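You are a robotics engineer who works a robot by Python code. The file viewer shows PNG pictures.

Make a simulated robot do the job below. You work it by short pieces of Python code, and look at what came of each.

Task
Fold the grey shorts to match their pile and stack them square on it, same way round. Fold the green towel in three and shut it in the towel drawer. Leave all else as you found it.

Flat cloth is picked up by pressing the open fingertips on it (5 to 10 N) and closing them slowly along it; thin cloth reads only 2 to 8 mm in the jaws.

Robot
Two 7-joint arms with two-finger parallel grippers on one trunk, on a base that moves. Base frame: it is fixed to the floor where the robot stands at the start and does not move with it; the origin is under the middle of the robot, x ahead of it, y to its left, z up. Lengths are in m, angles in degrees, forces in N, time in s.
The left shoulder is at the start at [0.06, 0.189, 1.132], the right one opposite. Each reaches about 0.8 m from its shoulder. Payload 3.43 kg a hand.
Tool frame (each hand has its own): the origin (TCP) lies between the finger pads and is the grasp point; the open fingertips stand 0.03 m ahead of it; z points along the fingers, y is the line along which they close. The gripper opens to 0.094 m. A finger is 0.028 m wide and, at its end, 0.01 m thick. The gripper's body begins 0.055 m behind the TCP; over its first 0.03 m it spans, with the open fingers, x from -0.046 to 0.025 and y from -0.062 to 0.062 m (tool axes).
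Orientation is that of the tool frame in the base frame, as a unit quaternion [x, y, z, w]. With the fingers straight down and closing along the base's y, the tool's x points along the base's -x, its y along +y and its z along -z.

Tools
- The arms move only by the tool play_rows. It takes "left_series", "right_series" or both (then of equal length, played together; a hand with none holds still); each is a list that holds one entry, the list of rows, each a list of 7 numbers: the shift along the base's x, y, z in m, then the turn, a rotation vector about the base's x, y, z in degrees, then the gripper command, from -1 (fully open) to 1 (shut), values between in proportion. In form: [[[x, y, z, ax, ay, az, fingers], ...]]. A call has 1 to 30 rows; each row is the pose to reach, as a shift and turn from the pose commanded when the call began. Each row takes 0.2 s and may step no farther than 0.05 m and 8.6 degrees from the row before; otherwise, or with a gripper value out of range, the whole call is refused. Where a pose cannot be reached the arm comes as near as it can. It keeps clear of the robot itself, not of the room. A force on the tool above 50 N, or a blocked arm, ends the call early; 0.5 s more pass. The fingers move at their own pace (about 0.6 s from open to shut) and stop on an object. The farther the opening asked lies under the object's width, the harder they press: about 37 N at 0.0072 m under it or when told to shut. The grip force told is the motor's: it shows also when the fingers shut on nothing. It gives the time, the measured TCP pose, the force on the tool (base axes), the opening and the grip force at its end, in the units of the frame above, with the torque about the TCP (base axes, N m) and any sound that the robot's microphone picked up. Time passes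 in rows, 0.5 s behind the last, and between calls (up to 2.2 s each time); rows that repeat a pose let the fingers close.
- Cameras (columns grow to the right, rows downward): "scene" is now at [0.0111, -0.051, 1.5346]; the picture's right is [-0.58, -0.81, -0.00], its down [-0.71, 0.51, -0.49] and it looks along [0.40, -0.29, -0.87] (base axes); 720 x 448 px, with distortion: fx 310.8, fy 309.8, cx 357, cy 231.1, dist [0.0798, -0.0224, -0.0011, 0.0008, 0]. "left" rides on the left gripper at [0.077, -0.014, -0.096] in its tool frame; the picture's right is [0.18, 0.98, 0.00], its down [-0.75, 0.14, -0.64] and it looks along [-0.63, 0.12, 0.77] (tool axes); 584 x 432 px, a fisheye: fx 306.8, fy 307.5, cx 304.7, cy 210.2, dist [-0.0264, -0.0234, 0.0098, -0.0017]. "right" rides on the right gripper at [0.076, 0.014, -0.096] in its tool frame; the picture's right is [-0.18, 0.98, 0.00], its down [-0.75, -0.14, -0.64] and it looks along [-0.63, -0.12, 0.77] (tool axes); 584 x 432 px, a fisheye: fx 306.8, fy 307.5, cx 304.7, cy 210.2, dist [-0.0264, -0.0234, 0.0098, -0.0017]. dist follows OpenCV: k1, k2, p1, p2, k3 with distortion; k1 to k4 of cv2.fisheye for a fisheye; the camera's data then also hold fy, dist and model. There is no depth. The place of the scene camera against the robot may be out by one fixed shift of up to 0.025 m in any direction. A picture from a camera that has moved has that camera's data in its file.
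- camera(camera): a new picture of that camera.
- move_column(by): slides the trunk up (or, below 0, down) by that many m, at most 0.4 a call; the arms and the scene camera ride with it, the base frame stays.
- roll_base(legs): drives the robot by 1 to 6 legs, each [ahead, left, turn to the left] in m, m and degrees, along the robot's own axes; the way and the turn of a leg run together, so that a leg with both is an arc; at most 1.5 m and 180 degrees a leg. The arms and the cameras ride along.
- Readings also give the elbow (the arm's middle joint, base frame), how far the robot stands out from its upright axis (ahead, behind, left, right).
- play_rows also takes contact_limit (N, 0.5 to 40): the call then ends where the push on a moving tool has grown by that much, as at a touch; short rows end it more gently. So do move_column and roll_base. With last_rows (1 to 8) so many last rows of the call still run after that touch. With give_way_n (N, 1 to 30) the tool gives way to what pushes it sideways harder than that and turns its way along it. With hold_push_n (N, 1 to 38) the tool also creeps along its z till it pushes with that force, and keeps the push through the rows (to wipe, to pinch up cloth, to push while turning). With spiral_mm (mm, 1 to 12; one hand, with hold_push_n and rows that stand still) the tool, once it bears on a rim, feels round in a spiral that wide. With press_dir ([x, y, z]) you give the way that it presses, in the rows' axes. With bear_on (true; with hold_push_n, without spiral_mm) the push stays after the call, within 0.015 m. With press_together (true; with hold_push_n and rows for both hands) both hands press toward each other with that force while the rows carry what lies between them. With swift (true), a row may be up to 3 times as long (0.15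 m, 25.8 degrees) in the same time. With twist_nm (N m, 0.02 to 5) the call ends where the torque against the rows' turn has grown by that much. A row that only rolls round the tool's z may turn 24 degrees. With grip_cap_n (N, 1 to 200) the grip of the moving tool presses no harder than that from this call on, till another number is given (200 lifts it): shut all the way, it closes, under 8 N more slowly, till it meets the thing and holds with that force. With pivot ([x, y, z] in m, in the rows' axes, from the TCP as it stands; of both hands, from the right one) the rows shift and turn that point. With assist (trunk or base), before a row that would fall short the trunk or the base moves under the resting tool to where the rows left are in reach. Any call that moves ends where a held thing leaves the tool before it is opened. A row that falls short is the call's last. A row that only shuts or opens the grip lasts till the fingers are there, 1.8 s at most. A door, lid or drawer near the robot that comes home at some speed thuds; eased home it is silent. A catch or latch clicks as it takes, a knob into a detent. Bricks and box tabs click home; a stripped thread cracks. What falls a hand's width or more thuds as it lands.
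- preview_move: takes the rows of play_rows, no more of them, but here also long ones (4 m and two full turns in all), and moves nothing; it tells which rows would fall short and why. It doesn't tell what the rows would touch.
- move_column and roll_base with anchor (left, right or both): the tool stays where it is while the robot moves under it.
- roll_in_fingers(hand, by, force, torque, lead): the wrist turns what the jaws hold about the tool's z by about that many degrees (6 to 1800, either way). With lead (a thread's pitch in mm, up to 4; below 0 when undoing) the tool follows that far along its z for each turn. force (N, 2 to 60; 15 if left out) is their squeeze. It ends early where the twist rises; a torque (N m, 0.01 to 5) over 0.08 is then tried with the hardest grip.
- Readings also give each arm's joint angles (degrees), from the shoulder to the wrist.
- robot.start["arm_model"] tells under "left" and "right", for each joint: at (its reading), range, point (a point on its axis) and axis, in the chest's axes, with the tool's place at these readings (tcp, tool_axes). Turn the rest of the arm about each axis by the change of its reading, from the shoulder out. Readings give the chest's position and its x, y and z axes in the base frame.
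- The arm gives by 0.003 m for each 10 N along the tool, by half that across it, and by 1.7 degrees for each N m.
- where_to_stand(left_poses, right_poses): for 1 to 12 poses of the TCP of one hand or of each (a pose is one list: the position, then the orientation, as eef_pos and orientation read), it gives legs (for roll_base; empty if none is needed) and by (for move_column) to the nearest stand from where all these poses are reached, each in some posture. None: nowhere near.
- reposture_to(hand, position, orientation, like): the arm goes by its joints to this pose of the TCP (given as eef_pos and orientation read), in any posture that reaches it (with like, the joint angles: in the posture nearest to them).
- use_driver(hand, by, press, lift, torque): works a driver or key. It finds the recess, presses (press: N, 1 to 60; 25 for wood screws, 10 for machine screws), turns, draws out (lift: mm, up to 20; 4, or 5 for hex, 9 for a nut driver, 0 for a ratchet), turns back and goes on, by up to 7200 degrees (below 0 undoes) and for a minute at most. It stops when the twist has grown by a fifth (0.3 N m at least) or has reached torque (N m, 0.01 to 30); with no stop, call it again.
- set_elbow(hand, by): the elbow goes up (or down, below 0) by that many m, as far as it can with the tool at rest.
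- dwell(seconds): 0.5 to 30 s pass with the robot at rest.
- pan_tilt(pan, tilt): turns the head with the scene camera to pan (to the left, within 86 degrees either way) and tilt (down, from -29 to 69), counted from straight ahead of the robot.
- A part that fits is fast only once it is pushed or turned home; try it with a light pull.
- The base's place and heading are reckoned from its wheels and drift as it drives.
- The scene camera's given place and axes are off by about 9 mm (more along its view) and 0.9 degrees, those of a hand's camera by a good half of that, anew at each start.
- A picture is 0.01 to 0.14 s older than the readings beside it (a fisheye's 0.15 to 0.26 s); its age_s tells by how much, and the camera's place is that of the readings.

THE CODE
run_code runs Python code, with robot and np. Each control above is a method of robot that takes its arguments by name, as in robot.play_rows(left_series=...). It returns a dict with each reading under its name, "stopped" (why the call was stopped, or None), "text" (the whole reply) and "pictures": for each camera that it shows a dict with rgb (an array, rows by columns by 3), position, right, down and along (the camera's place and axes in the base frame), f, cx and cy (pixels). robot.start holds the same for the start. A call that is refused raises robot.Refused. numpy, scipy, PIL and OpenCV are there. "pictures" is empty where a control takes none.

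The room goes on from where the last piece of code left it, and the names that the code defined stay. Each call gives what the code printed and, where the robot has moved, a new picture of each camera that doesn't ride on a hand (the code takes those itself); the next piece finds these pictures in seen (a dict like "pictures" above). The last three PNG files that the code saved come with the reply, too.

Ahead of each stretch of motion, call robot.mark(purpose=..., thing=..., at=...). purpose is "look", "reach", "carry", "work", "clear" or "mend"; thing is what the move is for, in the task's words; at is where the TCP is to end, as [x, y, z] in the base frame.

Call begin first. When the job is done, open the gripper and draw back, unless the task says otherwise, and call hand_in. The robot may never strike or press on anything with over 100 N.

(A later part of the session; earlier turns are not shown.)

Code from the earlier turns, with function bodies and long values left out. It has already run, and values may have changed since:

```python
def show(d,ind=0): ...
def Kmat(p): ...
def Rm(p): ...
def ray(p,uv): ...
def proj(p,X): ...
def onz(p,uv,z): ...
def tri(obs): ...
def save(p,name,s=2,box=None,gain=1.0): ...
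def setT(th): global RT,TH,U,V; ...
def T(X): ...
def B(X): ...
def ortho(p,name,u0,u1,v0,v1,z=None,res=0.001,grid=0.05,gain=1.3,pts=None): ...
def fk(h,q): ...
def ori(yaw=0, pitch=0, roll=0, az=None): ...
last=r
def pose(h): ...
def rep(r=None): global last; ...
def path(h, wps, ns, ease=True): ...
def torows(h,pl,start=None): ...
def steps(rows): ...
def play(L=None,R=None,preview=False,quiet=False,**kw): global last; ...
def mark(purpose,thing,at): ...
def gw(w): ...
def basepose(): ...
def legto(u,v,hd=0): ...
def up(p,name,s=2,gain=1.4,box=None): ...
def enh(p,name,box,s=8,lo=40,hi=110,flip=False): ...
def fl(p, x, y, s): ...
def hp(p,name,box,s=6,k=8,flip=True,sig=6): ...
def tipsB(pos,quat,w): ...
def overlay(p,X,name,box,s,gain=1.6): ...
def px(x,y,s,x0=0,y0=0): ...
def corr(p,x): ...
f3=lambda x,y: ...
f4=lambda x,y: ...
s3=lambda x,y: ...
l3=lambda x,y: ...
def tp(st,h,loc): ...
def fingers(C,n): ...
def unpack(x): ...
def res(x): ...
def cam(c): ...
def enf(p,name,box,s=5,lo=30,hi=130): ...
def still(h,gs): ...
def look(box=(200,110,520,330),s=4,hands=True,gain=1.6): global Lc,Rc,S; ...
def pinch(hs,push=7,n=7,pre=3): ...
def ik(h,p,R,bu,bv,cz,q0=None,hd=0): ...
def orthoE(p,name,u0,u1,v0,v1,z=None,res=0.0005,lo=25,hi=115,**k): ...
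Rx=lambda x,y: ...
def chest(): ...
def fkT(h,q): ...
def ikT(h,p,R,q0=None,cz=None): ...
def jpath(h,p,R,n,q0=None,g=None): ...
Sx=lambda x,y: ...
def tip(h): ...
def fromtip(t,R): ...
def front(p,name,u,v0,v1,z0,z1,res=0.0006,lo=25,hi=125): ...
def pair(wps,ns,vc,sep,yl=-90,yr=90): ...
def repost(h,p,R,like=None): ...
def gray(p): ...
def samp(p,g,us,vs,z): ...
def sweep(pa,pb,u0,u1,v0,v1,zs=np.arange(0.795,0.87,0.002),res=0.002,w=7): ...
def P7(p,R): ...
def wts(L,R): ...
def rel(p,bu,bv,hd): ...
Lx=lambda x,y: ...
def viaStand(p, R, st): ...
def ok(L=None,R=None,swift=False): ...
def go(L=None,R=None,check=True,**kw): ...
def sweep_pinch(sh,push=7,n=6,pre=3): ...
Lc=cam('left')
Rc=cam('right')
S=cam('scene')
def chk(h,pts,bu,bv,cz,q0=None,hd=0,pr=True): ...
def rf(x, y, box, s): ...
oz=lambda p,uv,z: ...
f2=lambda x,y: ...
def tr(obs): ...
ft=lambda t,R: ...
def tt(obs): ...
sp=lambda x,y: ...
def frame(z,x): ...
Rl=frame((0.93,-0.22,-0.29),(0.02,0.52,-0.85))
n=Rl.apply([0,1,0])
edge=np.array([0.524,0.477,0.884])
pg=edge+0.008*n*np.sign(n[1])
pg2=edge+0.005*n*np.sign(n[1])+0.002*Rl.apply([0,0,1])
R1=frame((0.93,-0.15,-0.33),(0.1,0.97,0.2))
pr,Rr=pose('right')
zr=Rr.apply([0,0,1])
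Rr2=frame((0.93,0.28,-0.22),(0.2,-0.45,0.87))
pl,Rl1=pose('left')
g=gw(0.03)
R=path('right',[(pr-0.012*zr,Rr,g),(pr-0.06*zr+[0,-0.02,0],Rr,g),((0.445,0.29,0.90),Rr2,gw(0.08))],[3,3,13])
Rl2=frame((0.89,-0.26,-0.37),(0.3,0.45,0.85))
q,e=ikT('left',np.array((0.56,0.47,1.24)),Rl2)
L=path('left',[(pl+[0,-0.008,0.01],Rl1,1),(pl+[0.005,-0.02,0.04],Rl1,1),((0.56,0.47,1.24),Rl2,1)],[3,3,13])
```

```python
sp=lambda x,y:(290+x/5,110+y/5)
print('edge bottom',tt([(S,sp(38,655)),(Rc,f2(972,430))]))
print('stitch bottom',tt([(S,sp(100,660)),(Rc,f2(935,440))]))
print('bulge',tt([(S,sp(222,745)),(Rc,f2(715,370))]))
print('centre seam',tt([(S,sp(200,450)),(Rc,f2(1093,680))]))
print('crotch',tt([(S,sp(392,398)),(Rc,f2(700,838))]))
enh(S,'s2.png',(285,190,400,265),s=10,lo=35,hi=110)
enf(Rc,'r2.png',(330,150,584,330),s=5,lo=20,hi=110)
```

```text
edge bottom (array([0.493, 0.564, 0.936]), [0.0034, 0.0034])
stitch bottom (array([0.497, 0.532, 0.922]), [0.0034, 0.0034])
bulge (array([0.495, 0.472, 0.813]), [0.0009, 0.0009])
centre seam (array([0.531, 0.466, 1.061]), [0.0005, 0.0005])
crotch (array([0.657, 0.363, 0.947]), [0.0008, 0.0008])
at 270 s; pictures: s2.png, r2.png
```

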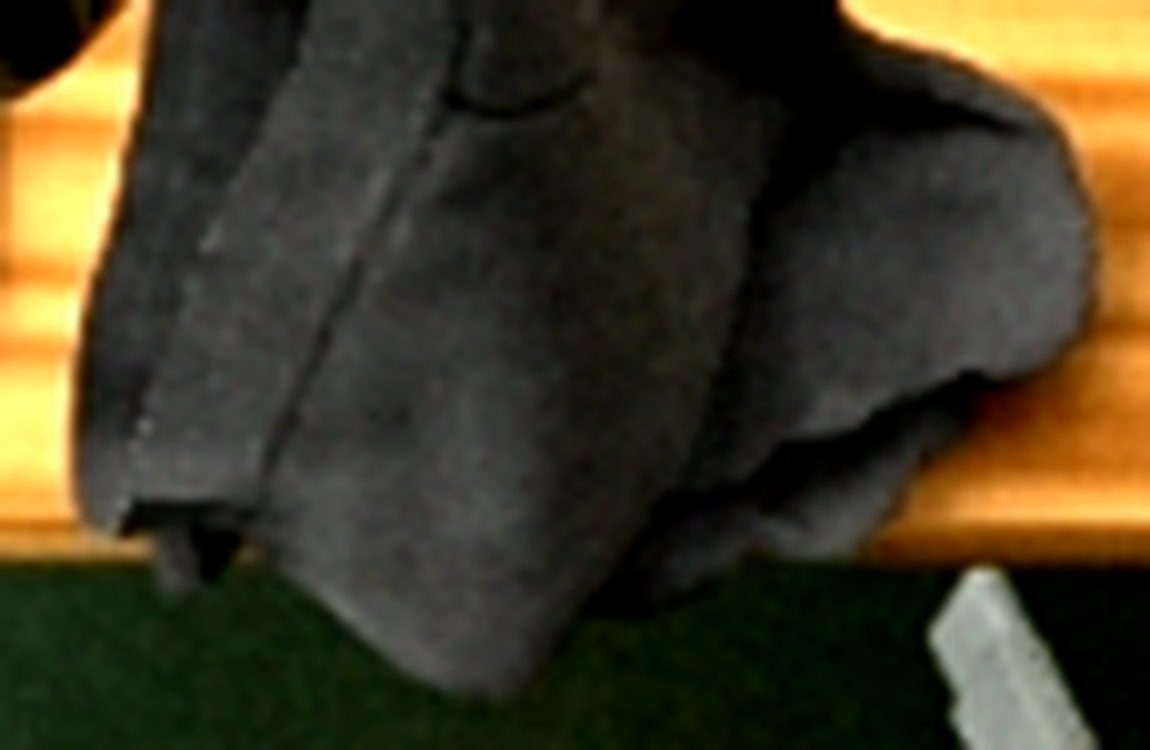

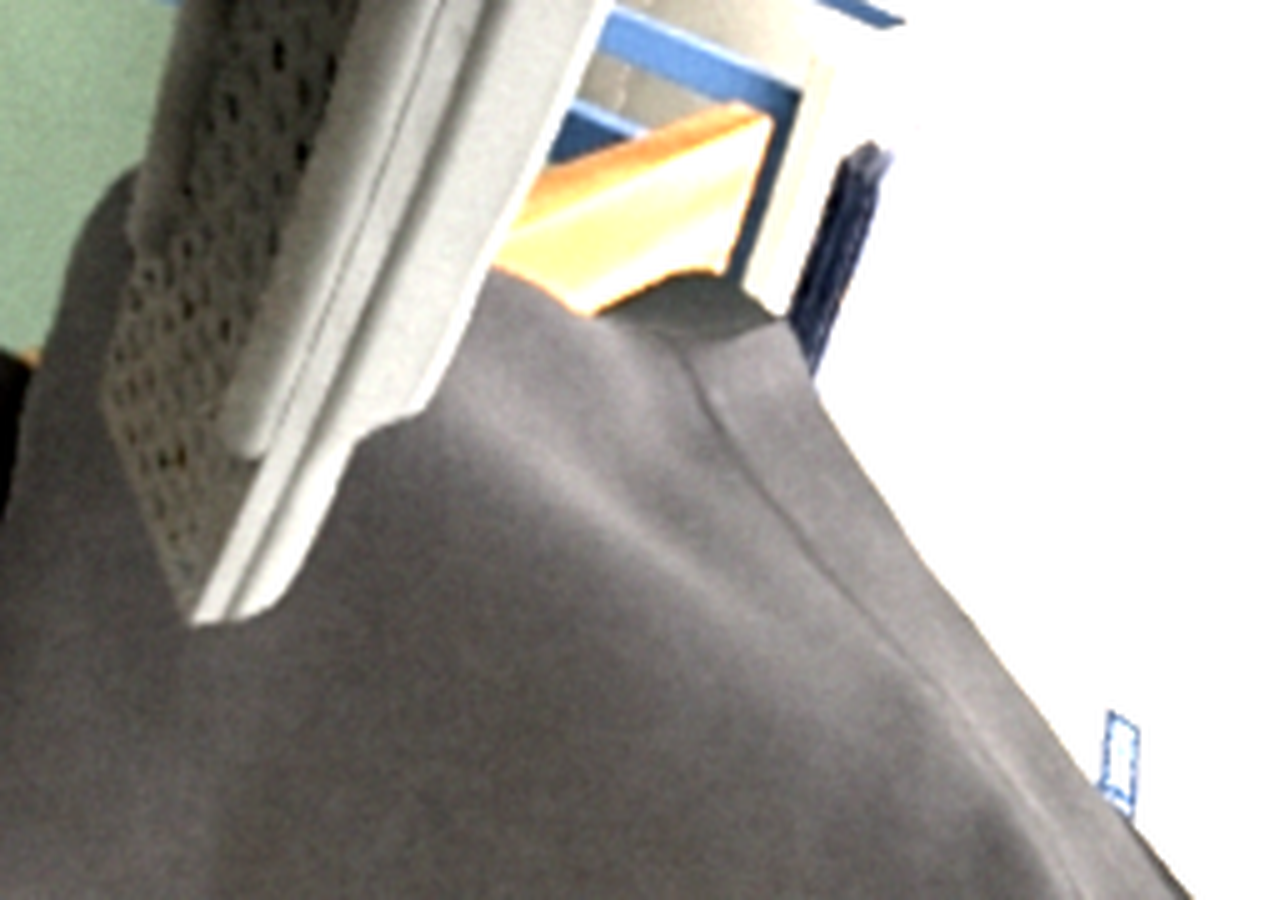

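```python
print(last['trunk travel left (down, up)'],T(last['right_elbow']),T(last['left_elbow']))
mark('mend','grey shorts',(0.58,0.31,1.28))
rep(robot.roll_base(legs=[legto(0.02,0.26,0)]))
Rl3=frame((0.90,0.15,-0.40),(0.35,0.35,0.87))
q,e=ikT('left',np.array((0.58,0.33,1.28)),Rl3); print(np.round(q),e)
L=path('left',[((0.58,0.33,1.28),Rl3,1)],[6])
go(L,None)
look(box=(270,90,460,300),s=4)
```

```text
[-0.815, 0.175] [0.3337 0.2441 1.2048] [0.1744 0.563  1.4961]
t 271.9 stopped: None | base [0.1019, 0.2421, -18.6] chest z 1.2471
  left [0.5547 0.3401 1.24  ] z [ 0.89 -0.26 -0.37] y [-0.05 -0.87  0.48] F [-0.4  0.9 -1.3] w 0.006 gf 25.9 q [-10.9, -14.8, 56.6, 96.4, -10.7, -26.7, -140.9]
  right [0.4399 0.1591 0.8992] z [ 0.93  0.29 -0.22] y [ 0.15 -0.86 -0.48] F [ 0.6 -0.2  0.1] w 0.0801 gf 0.1 q [-9.5, 62.2, 61.2, 81.5, -7.5, -102.0, -153.6]
[ -19.   25.  -12.  131.   26.  -36. -169.] 41.62913821947737
NOT OK [(np.float64(0.0081), np.float64(4.02))] left hand would fall short: row 4, 5, 6 (row 4: joint 7 at its end (1 is at the shoulder); short by 0.009 m and 4.0 degrees; another posture of the arm reaches the last pose; with assist the robot looks for a place from which the rows are in reach)
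Traceback (most recent call last):
  File "code123", line 7, in <module>
    go(L,None)
    ~~^^^^^^^^
  File "code75", line 11, in go
    if check and not ok(L,R,kw.get('swift',False)): raise RuntimeError('preview failed')
                                                    ^^^^^^^^^^^^^^^^^^^^^^^^^^^^^^^^^^^^
RuntimeError: preview failed
at 272 s; pictures: scene
```

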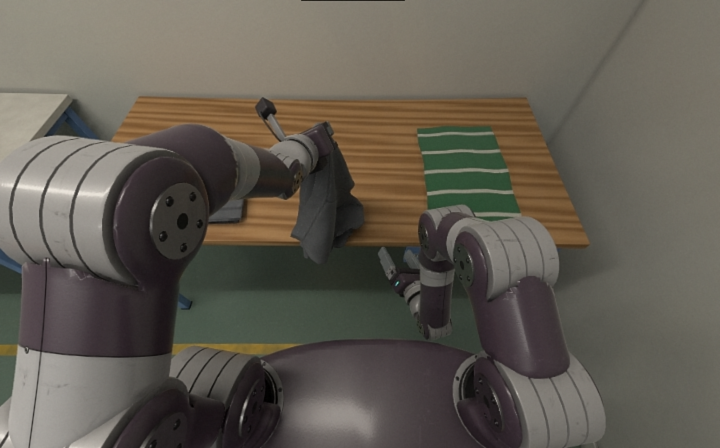

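```python
look(box=(270,110,440,290),s=5)
enh(S,'s2.png',(280,150,380,275),s=8,lo=35,hi=110)
```

```text
at 274 s; pictures: l.png, r.png, s2.png
```

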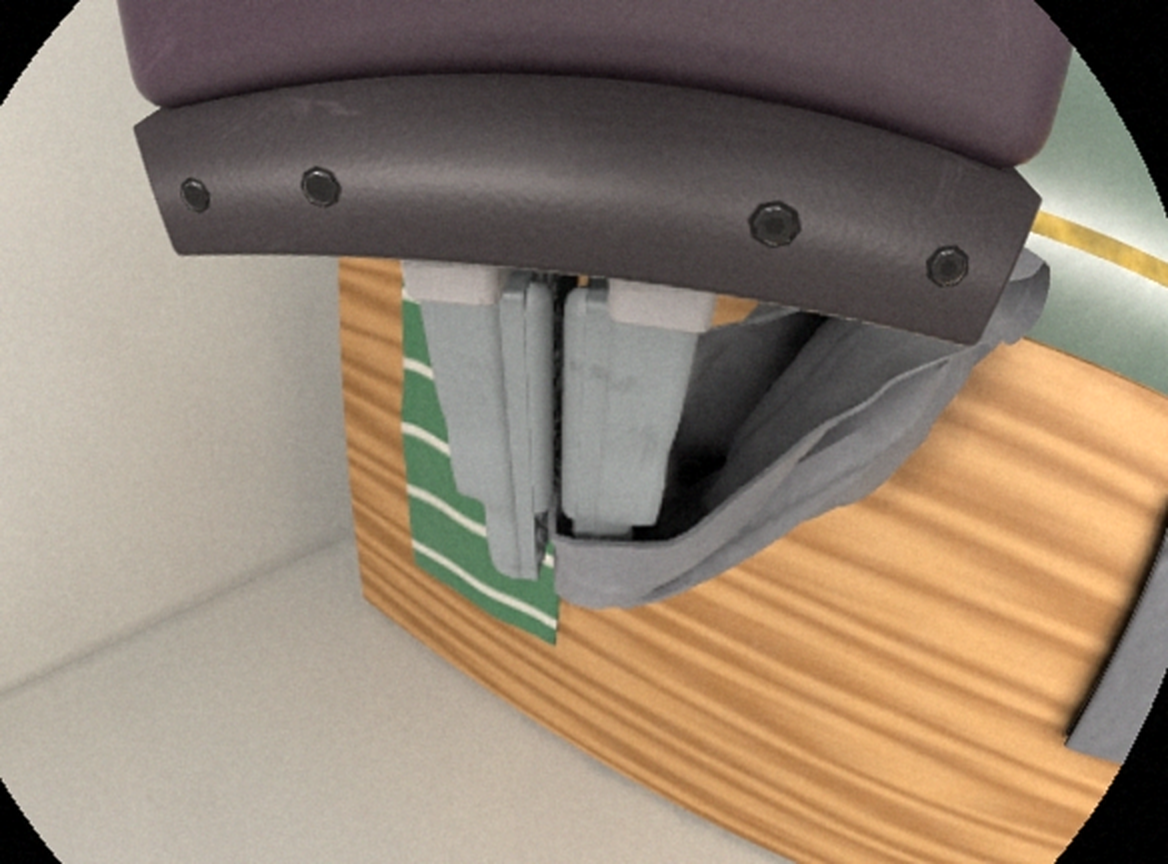

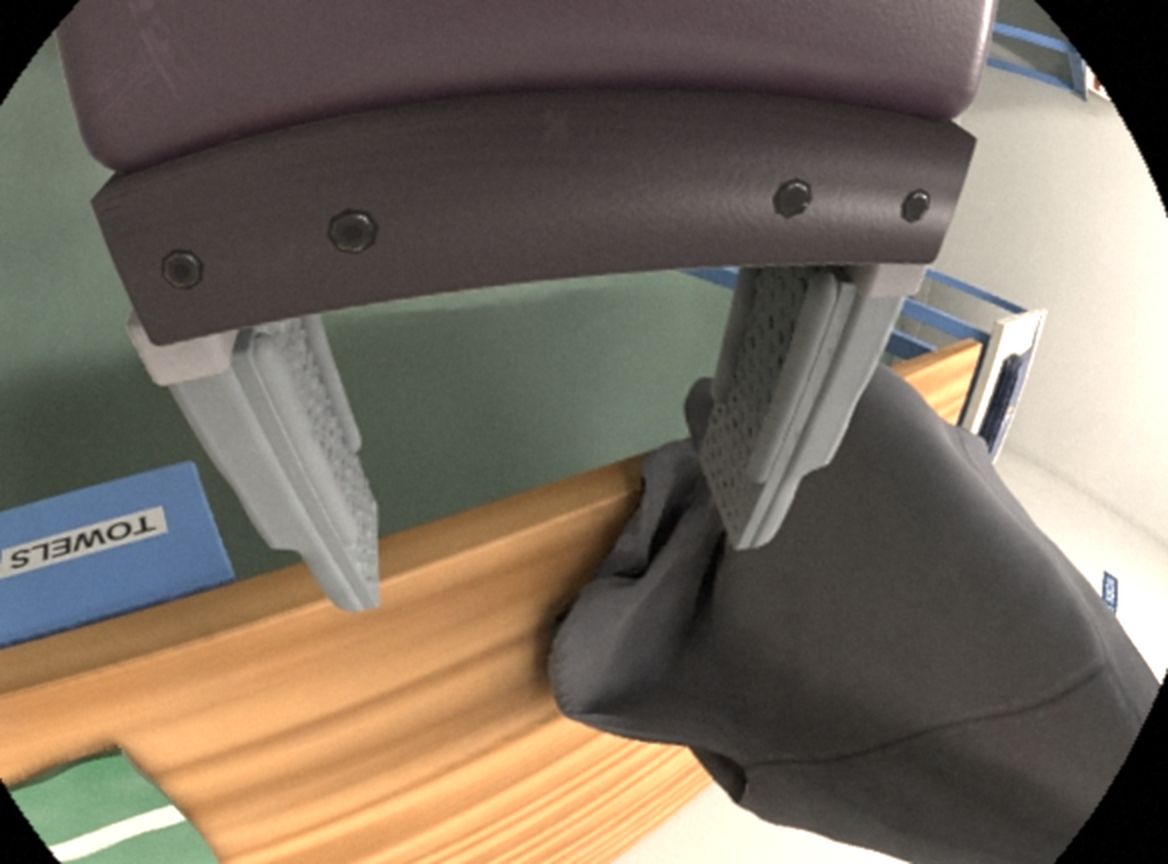

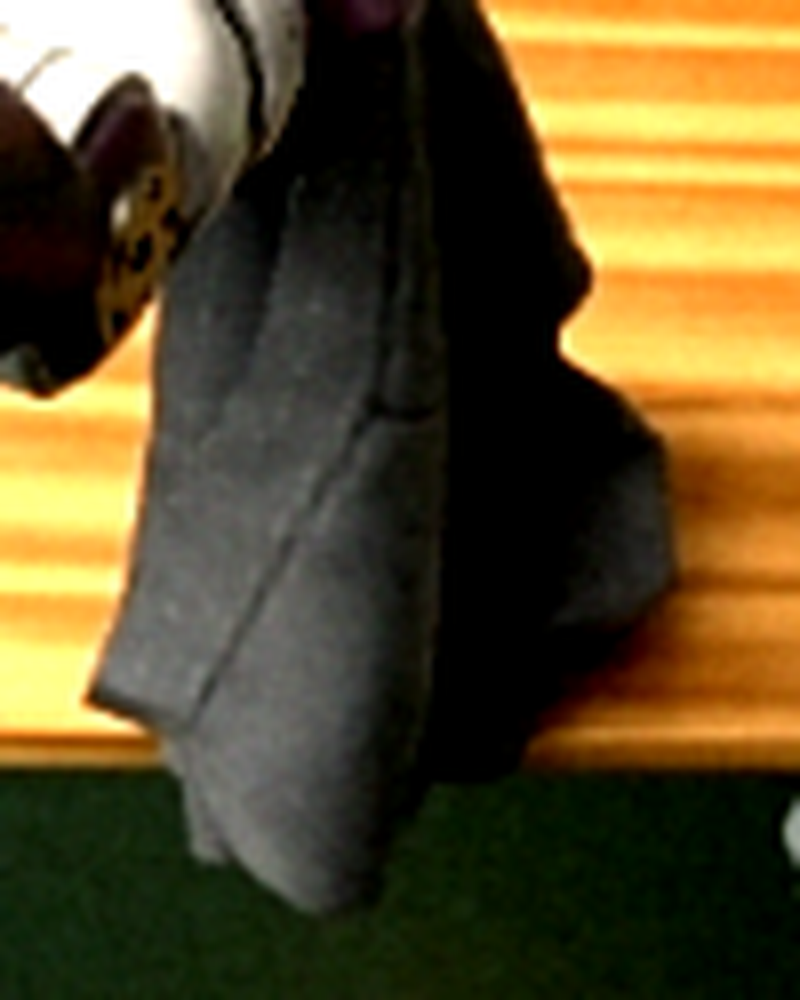

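```python
mark('mend','grey shorts',(0.60,0.33,1.27))
rep(robot.move_column(by=0.06))
Rl3=frame((0.80,-0.17,-0.57),(0.0,0.93,-0.36))
q,e=ikT('left',np.array((0.60,0.33,1.27)),Rl3); print(np.round(q),e)
L=path('left',[((0.60,0.33,1.27),Rl3,1)],[14])
go(L,None)
look(box=(270,110,440,290),s=5)
```

```text
t 275.7 stopped: None | base [0.1019, 0.2422, -18.6] chest z 1.3065
  left [0.555  0.3413 1.2999] z [ 0.89 -0.26 -0.37] y [-0.05 -0.87  0.48] F [-1.   0.4 -1.3] w 0.006 gf 26.6 q [-11.0, -14.5, 56.2, 96.7, -10.5, -26.8, -141.0]
  right [0.4408 0.1597 0.959 ] z [ 0.93  0.29 -0.22] y [ 0.15 -0.86 -0.48] F [ 0.5 -0.2  0.3] w 0.0801 gf 0.0 q [-9.4, 62.1, 61.2, 81.5, -7.7, -102.0, -153.7]
[-14.  -7.  63.  72.  28.  -3. -93.] 0.0008014675628509804
t 279.0 stopped: None | base [0.1019, 0.2422, -18.6] chest z 1.3065
  left [0.6004 0.3308 1.27  ] z [ 0.8  -0.17 -0.58] y [0.6  0.29 0.74] F [-0.9  0.7 -1.2] w 0.006 gf 26.3 q [-13.5, -2.8, 53.8, 79.4, 13.1, -5.6, -77.9]
  right [0.4405 0.1599 0.9592] z [ 0.93  0.29 -0.22] y [ 0.15 -0.86 -0.48] F [ 0.5 -0.2  0. ] w 0.0801 gf 0.0 q [-9.4, 62.0, 61.3, 81.5, -7.7, -102.0, -153.7]
  >> left joints allow a turn about the tool's z of: [100.0, -360.0]
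at 279 s; pictures: scene, s.png, l.png, r.png
```

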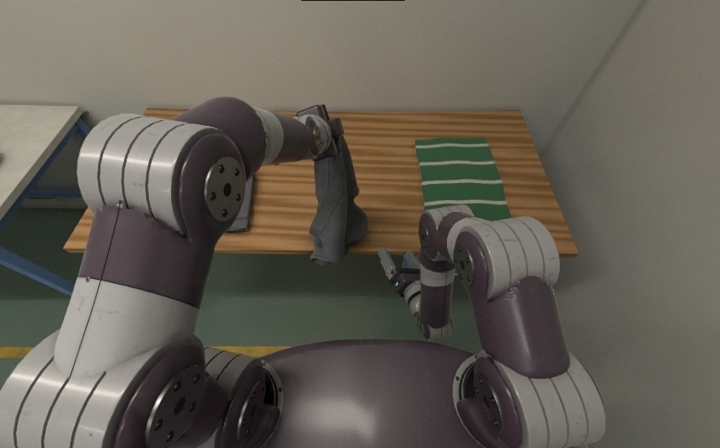

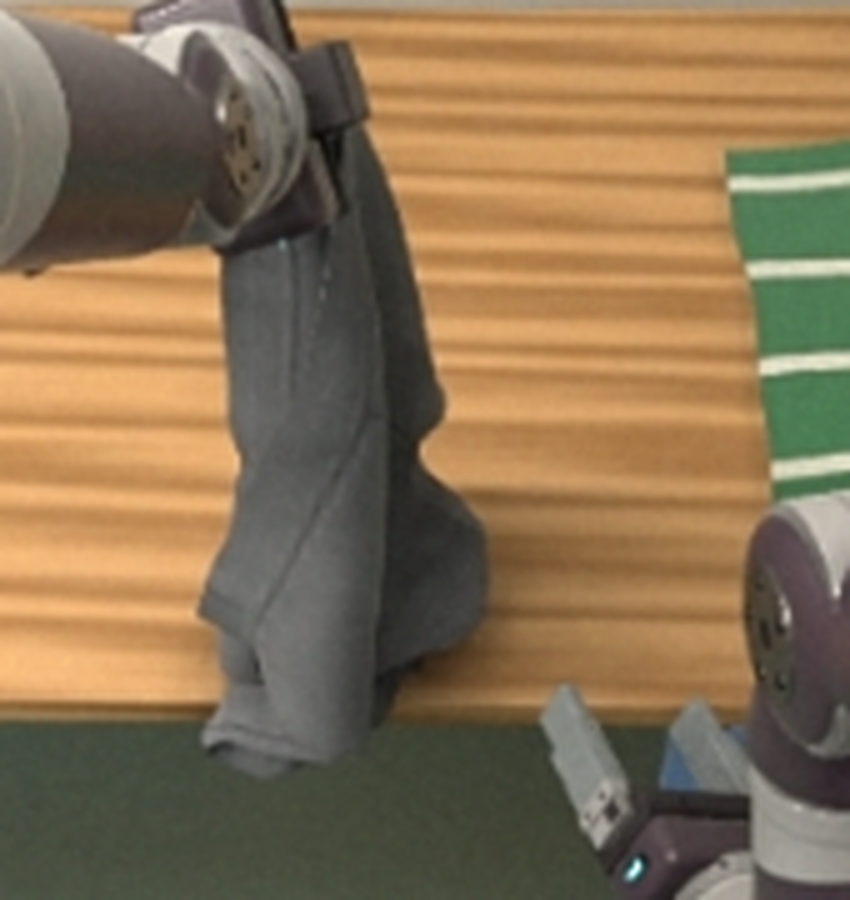

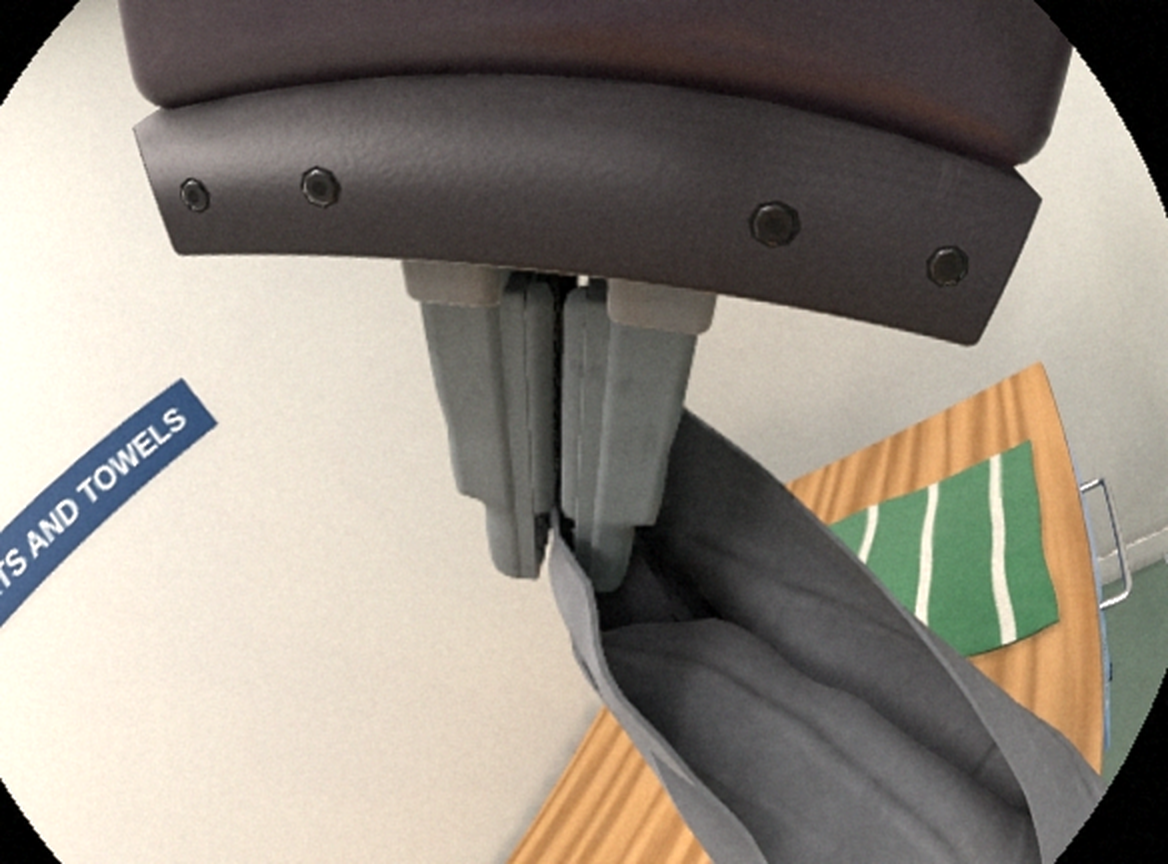

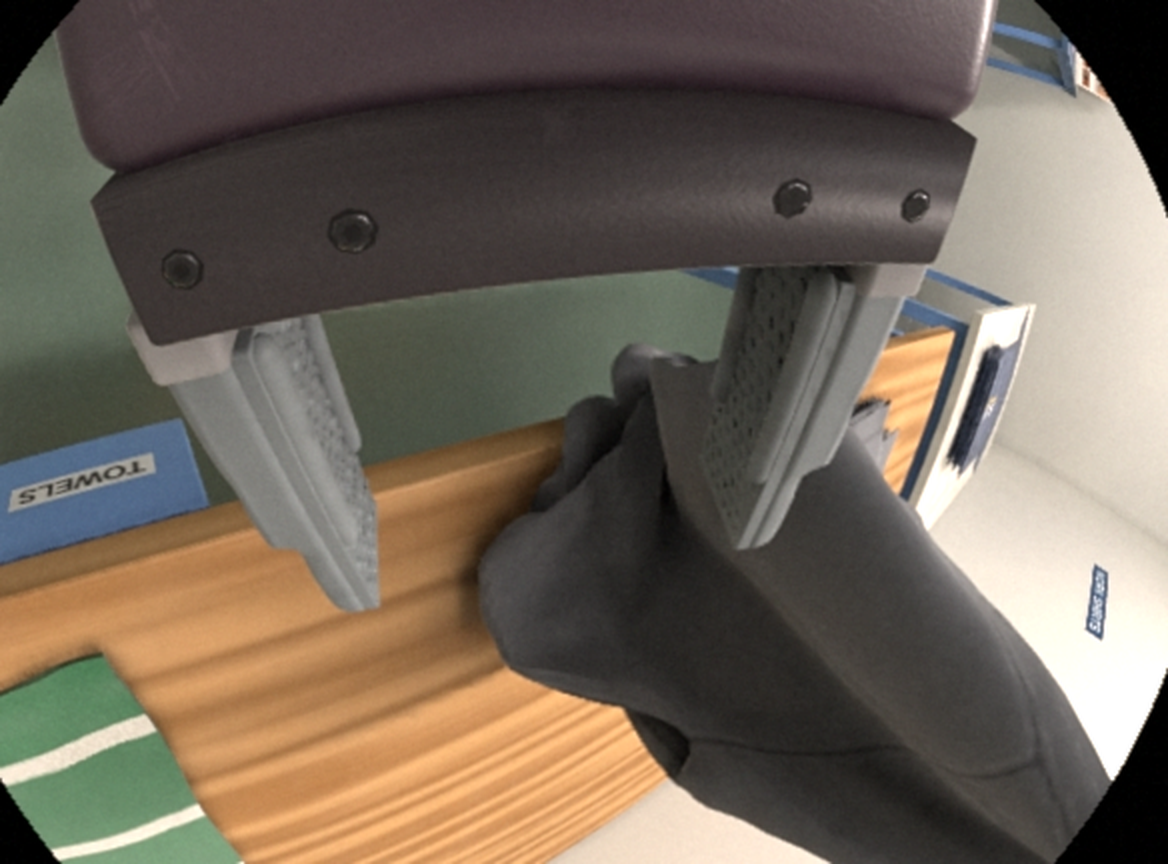

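```python
q=np.array(last['left_joint angles'])
wps=[((0.59,0.325,1.275),ori(-60,32,az=-14),1),((0.575,0.32,1.275),ori(30,22,az=-14),1)]
for p,R_,_ in wps:
    q,e=ikT('left',np.array(p),R_,q0=q); print(np.round(q),e)
L=path('left',wps,[6,14])
go(L,None)
look(box=(270,110,440,290),s=5)
```

```text
[-14.   8.  41.  69.  -0.  30. -46.] 0.00044863827469276225
[-15.  12.  36.  65.  -1.  44.  45.] 0.000558876462450098
NOT OK [(np.float64(0.0025), np.float64(6.46))] left hand would fall short: row 3, 4, 5, 6, 7, 8, 9, 10, 11, 12, 13, 14, 15, 16, 17, 18, 19, 20 (row 3: the arm can't take that pose from this posture; short by 0.002 m and 4.0 degrees; another posture of the arm reaches the last pose; with assist the robot looks for a place from which the rows are in reach)
Traceback (most recent call last):
  File "code126", line 6, in <module>
    go(L,None)
    ~~^^^^^^^^
  File "code75", line 11, in go
    if check and not ok(L,R,kw.get('swift',False)): raise RuntimeError('preview failed')
                                                    ^^^^^^^^^^^^^^^^^^^^^^^^^^^^^^^^^^^^
RuntimeError: preview failed
at 280 s; pictures: scene
```

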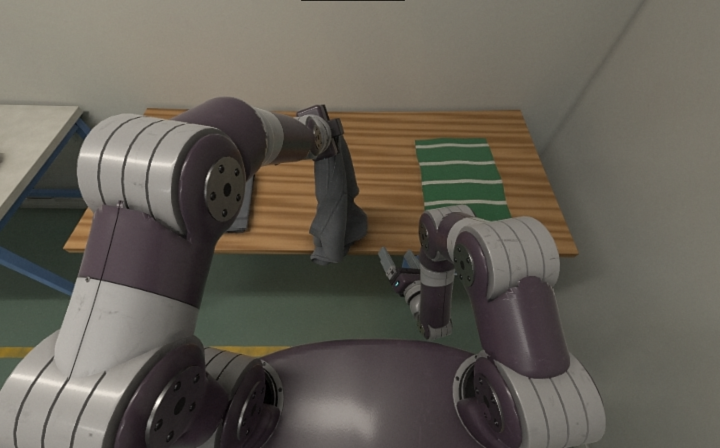

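```python
pL=np.array((0.575,0.32,1.275)); RL=ori(30,22,az=-14)
L=jpath('left',pL,RL,18,q0=q,g=1)
if ok(L,None): go(L,None)
else: repost('left',pL,RL,like=q.tolist())
look(box=(270,110,440,290),s=5)
```

```text
jpath left [-15.  12.  36.  65.  -1.  44.  45.] 0.0
t 284.2 stopped: None | base [0.1019, 0.2422, -18.6] chest z 1.3065
  left [0.5739 0.3197 1.2756] z [ 0.36 -0.09 -0.93] y [-0.45  0.85 -0.26] F [-0.6  0.4 -1.4] w 0.0054 gf 24.1 q [-15.1, 22.2, 12.7, 83.4, -1.0, 39.9, 45.7]
  right [0.4405 0.1597 0.9592] z [ 0.93  0.29 -0.22] y [ 0.15 -0.86 -0.48] F [ 0.6 -0.3 -0.2] w 0.0801 gf 0.0 q [-9.4, 62.0, 61.3, 81.5, -7.7, -102.1, -153.7]
  >> left joints allow a turn about the tool's z of: [210.0, -120.0]
at 284 s; pictures: scene, s.png, l.png, r.png
```

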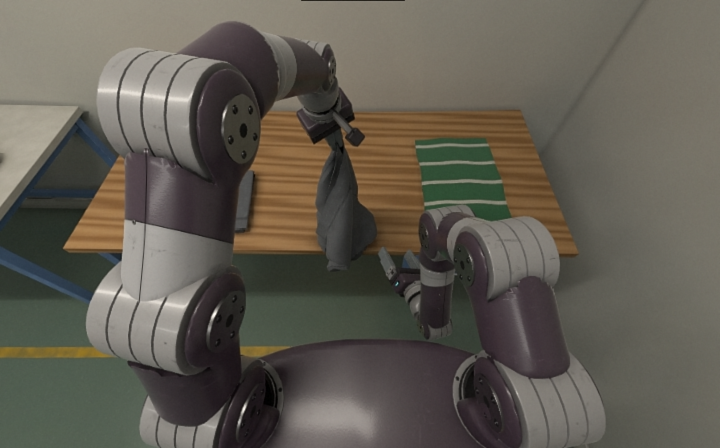

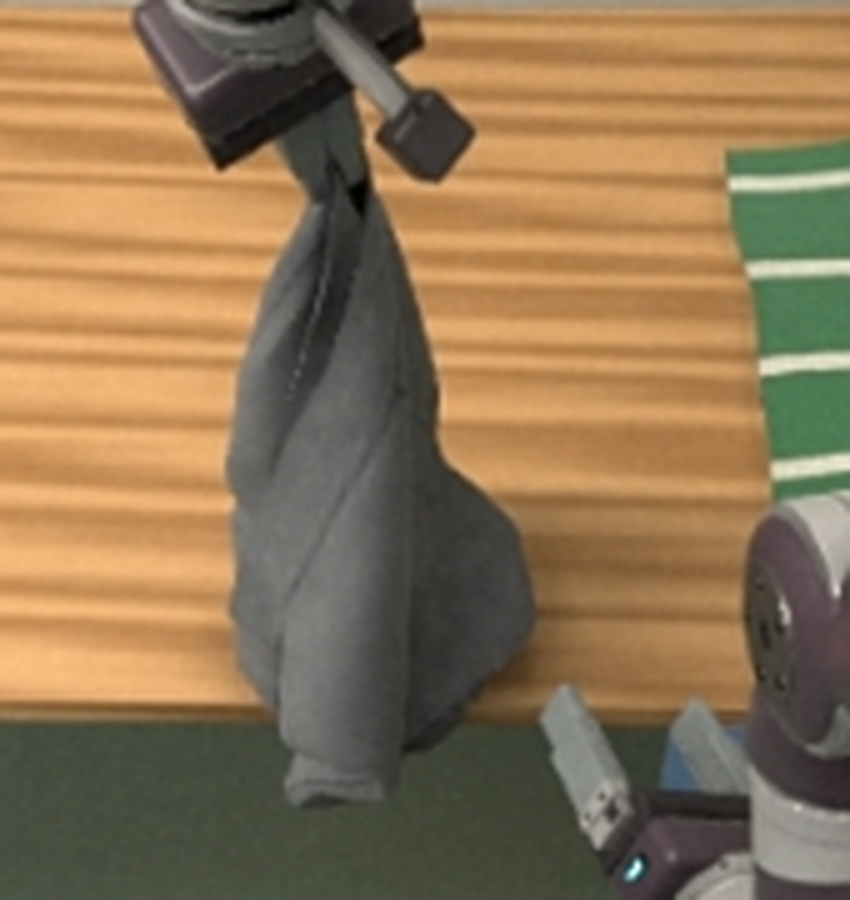

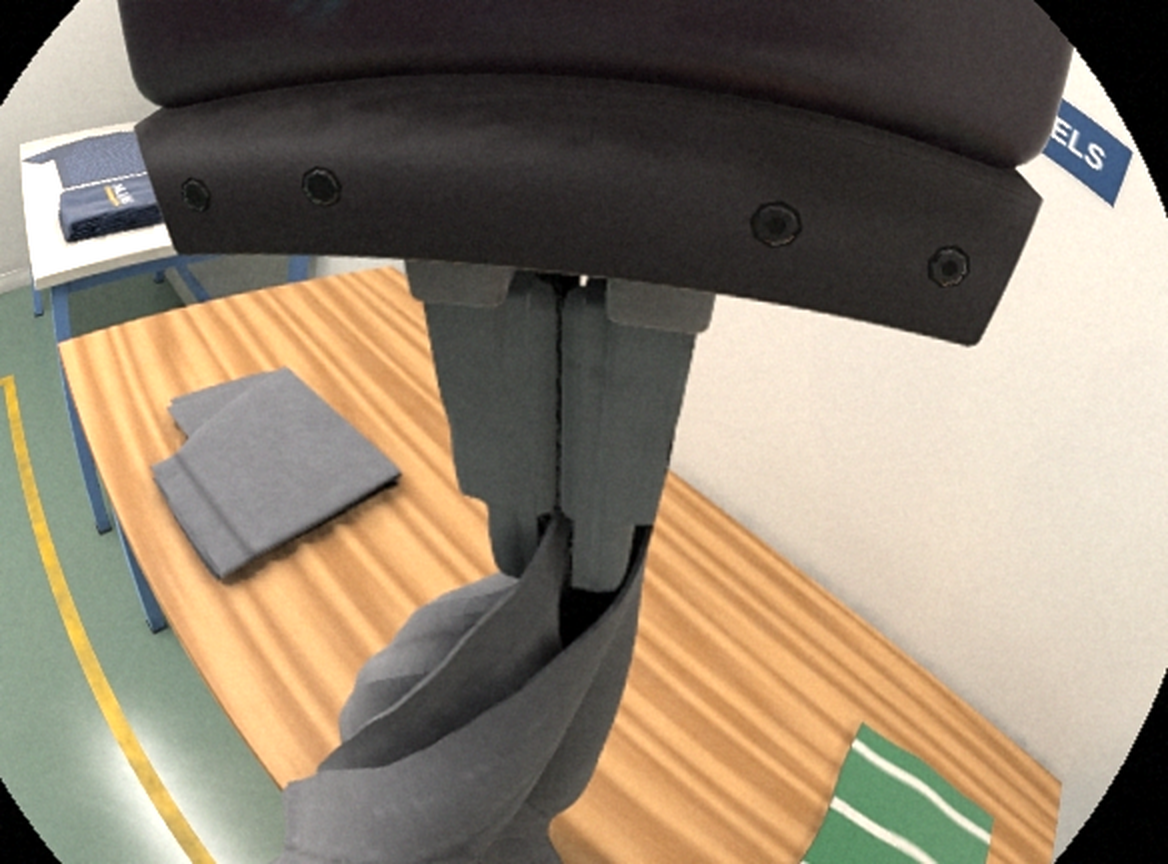

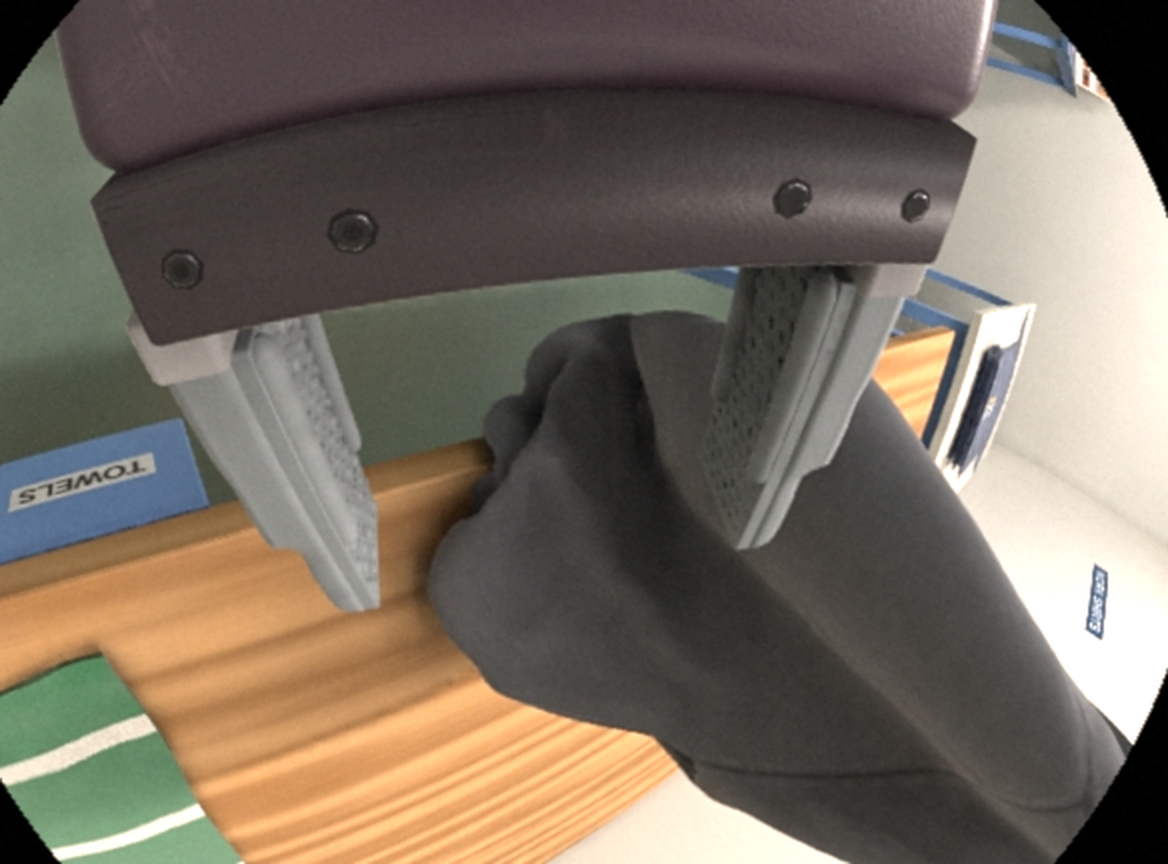

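```python
mark('mend','grey shorts',(0.40,0.33,1.275))
rep(robot.roll_base(legs=[legto(-0.16,0.28,0)]))
look(box=(270,110,440,330),s=4)
```

```text
t 286.3 stopped: None | base [-0.0621, 0.3166, -18.7] chest z 1.3065
  left [0.3979 0.3386 1.2758] z [ 0.36 -0.09 -0.93] y [-0.45  0.86 -0.26] F [-0.3  0.9 -1.7] w 0.0054 gf 24.3 q [-15.1, 22.2, 12.7, 83.4, -0.9, 39.8, 45.5]
  right [0.2641 0.1791 0.9601] z [ 0.93  0.29 -0.22] y [ 0.15 -0.86 -0.48] F [ 0.7 -0.3  0. ] w 0.0801 gf 0.1 q [-9.6, 62.0, 61.3, 81.6, -7.5, -102.1, -153.7]
at 286 s; pictures: scene, s.png, l.png, r.png
```

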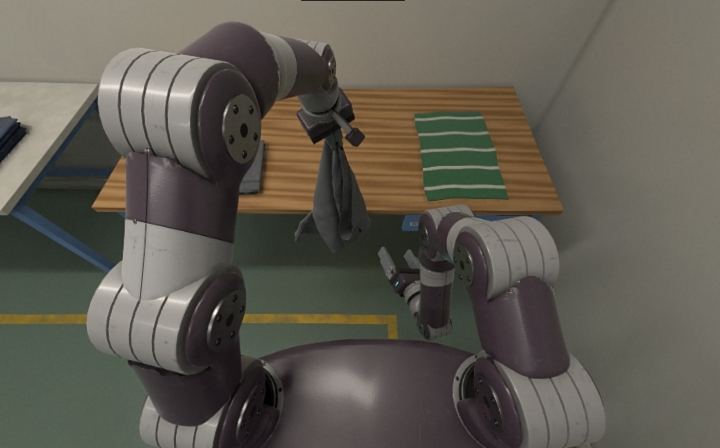

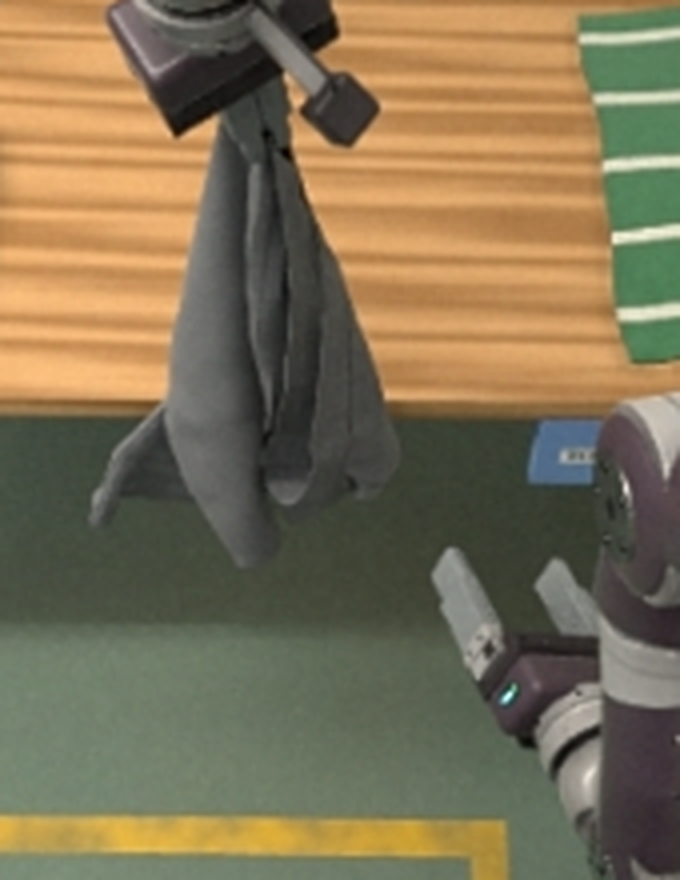

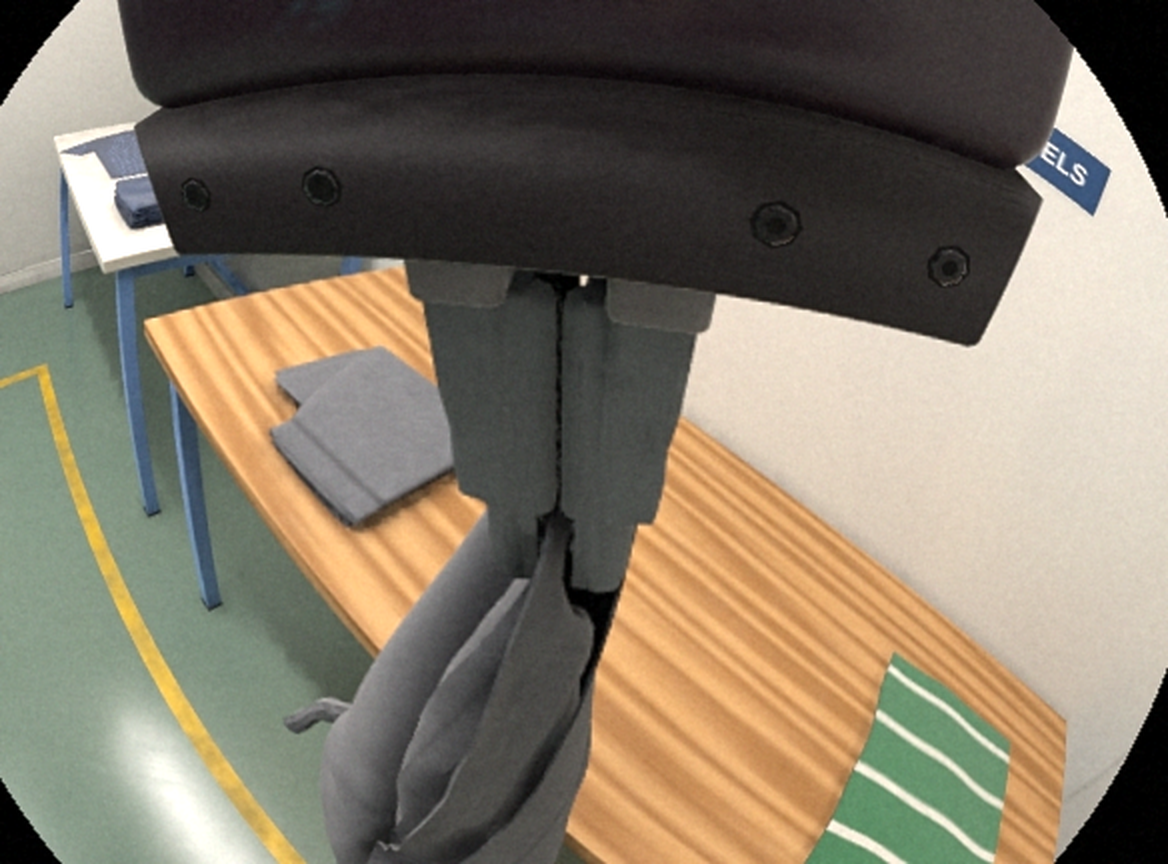

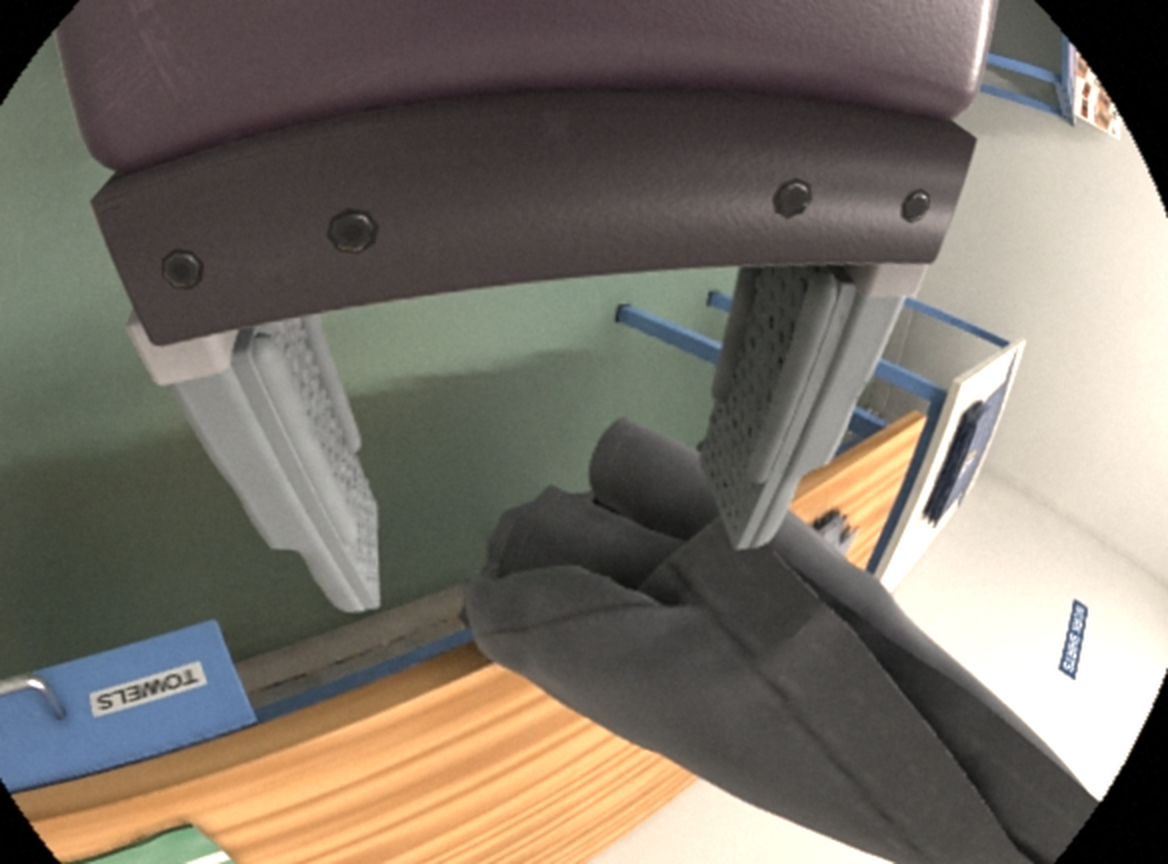

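```python
look(box=(270,110,440,330),s=4)
enh(S,'s2.png',(300,170,385,265),s=11,lo=35,hi=105)
enf(Rc,'r2.png',(270,220,560,432),s=4,lo=25,hi=85)
enf(Lc,'l2.png',(130,250,330,432),s=5,lo=25,hi=130)
```

```text
at 289 s; pictures: s2.png, r2.png, l2.png
```

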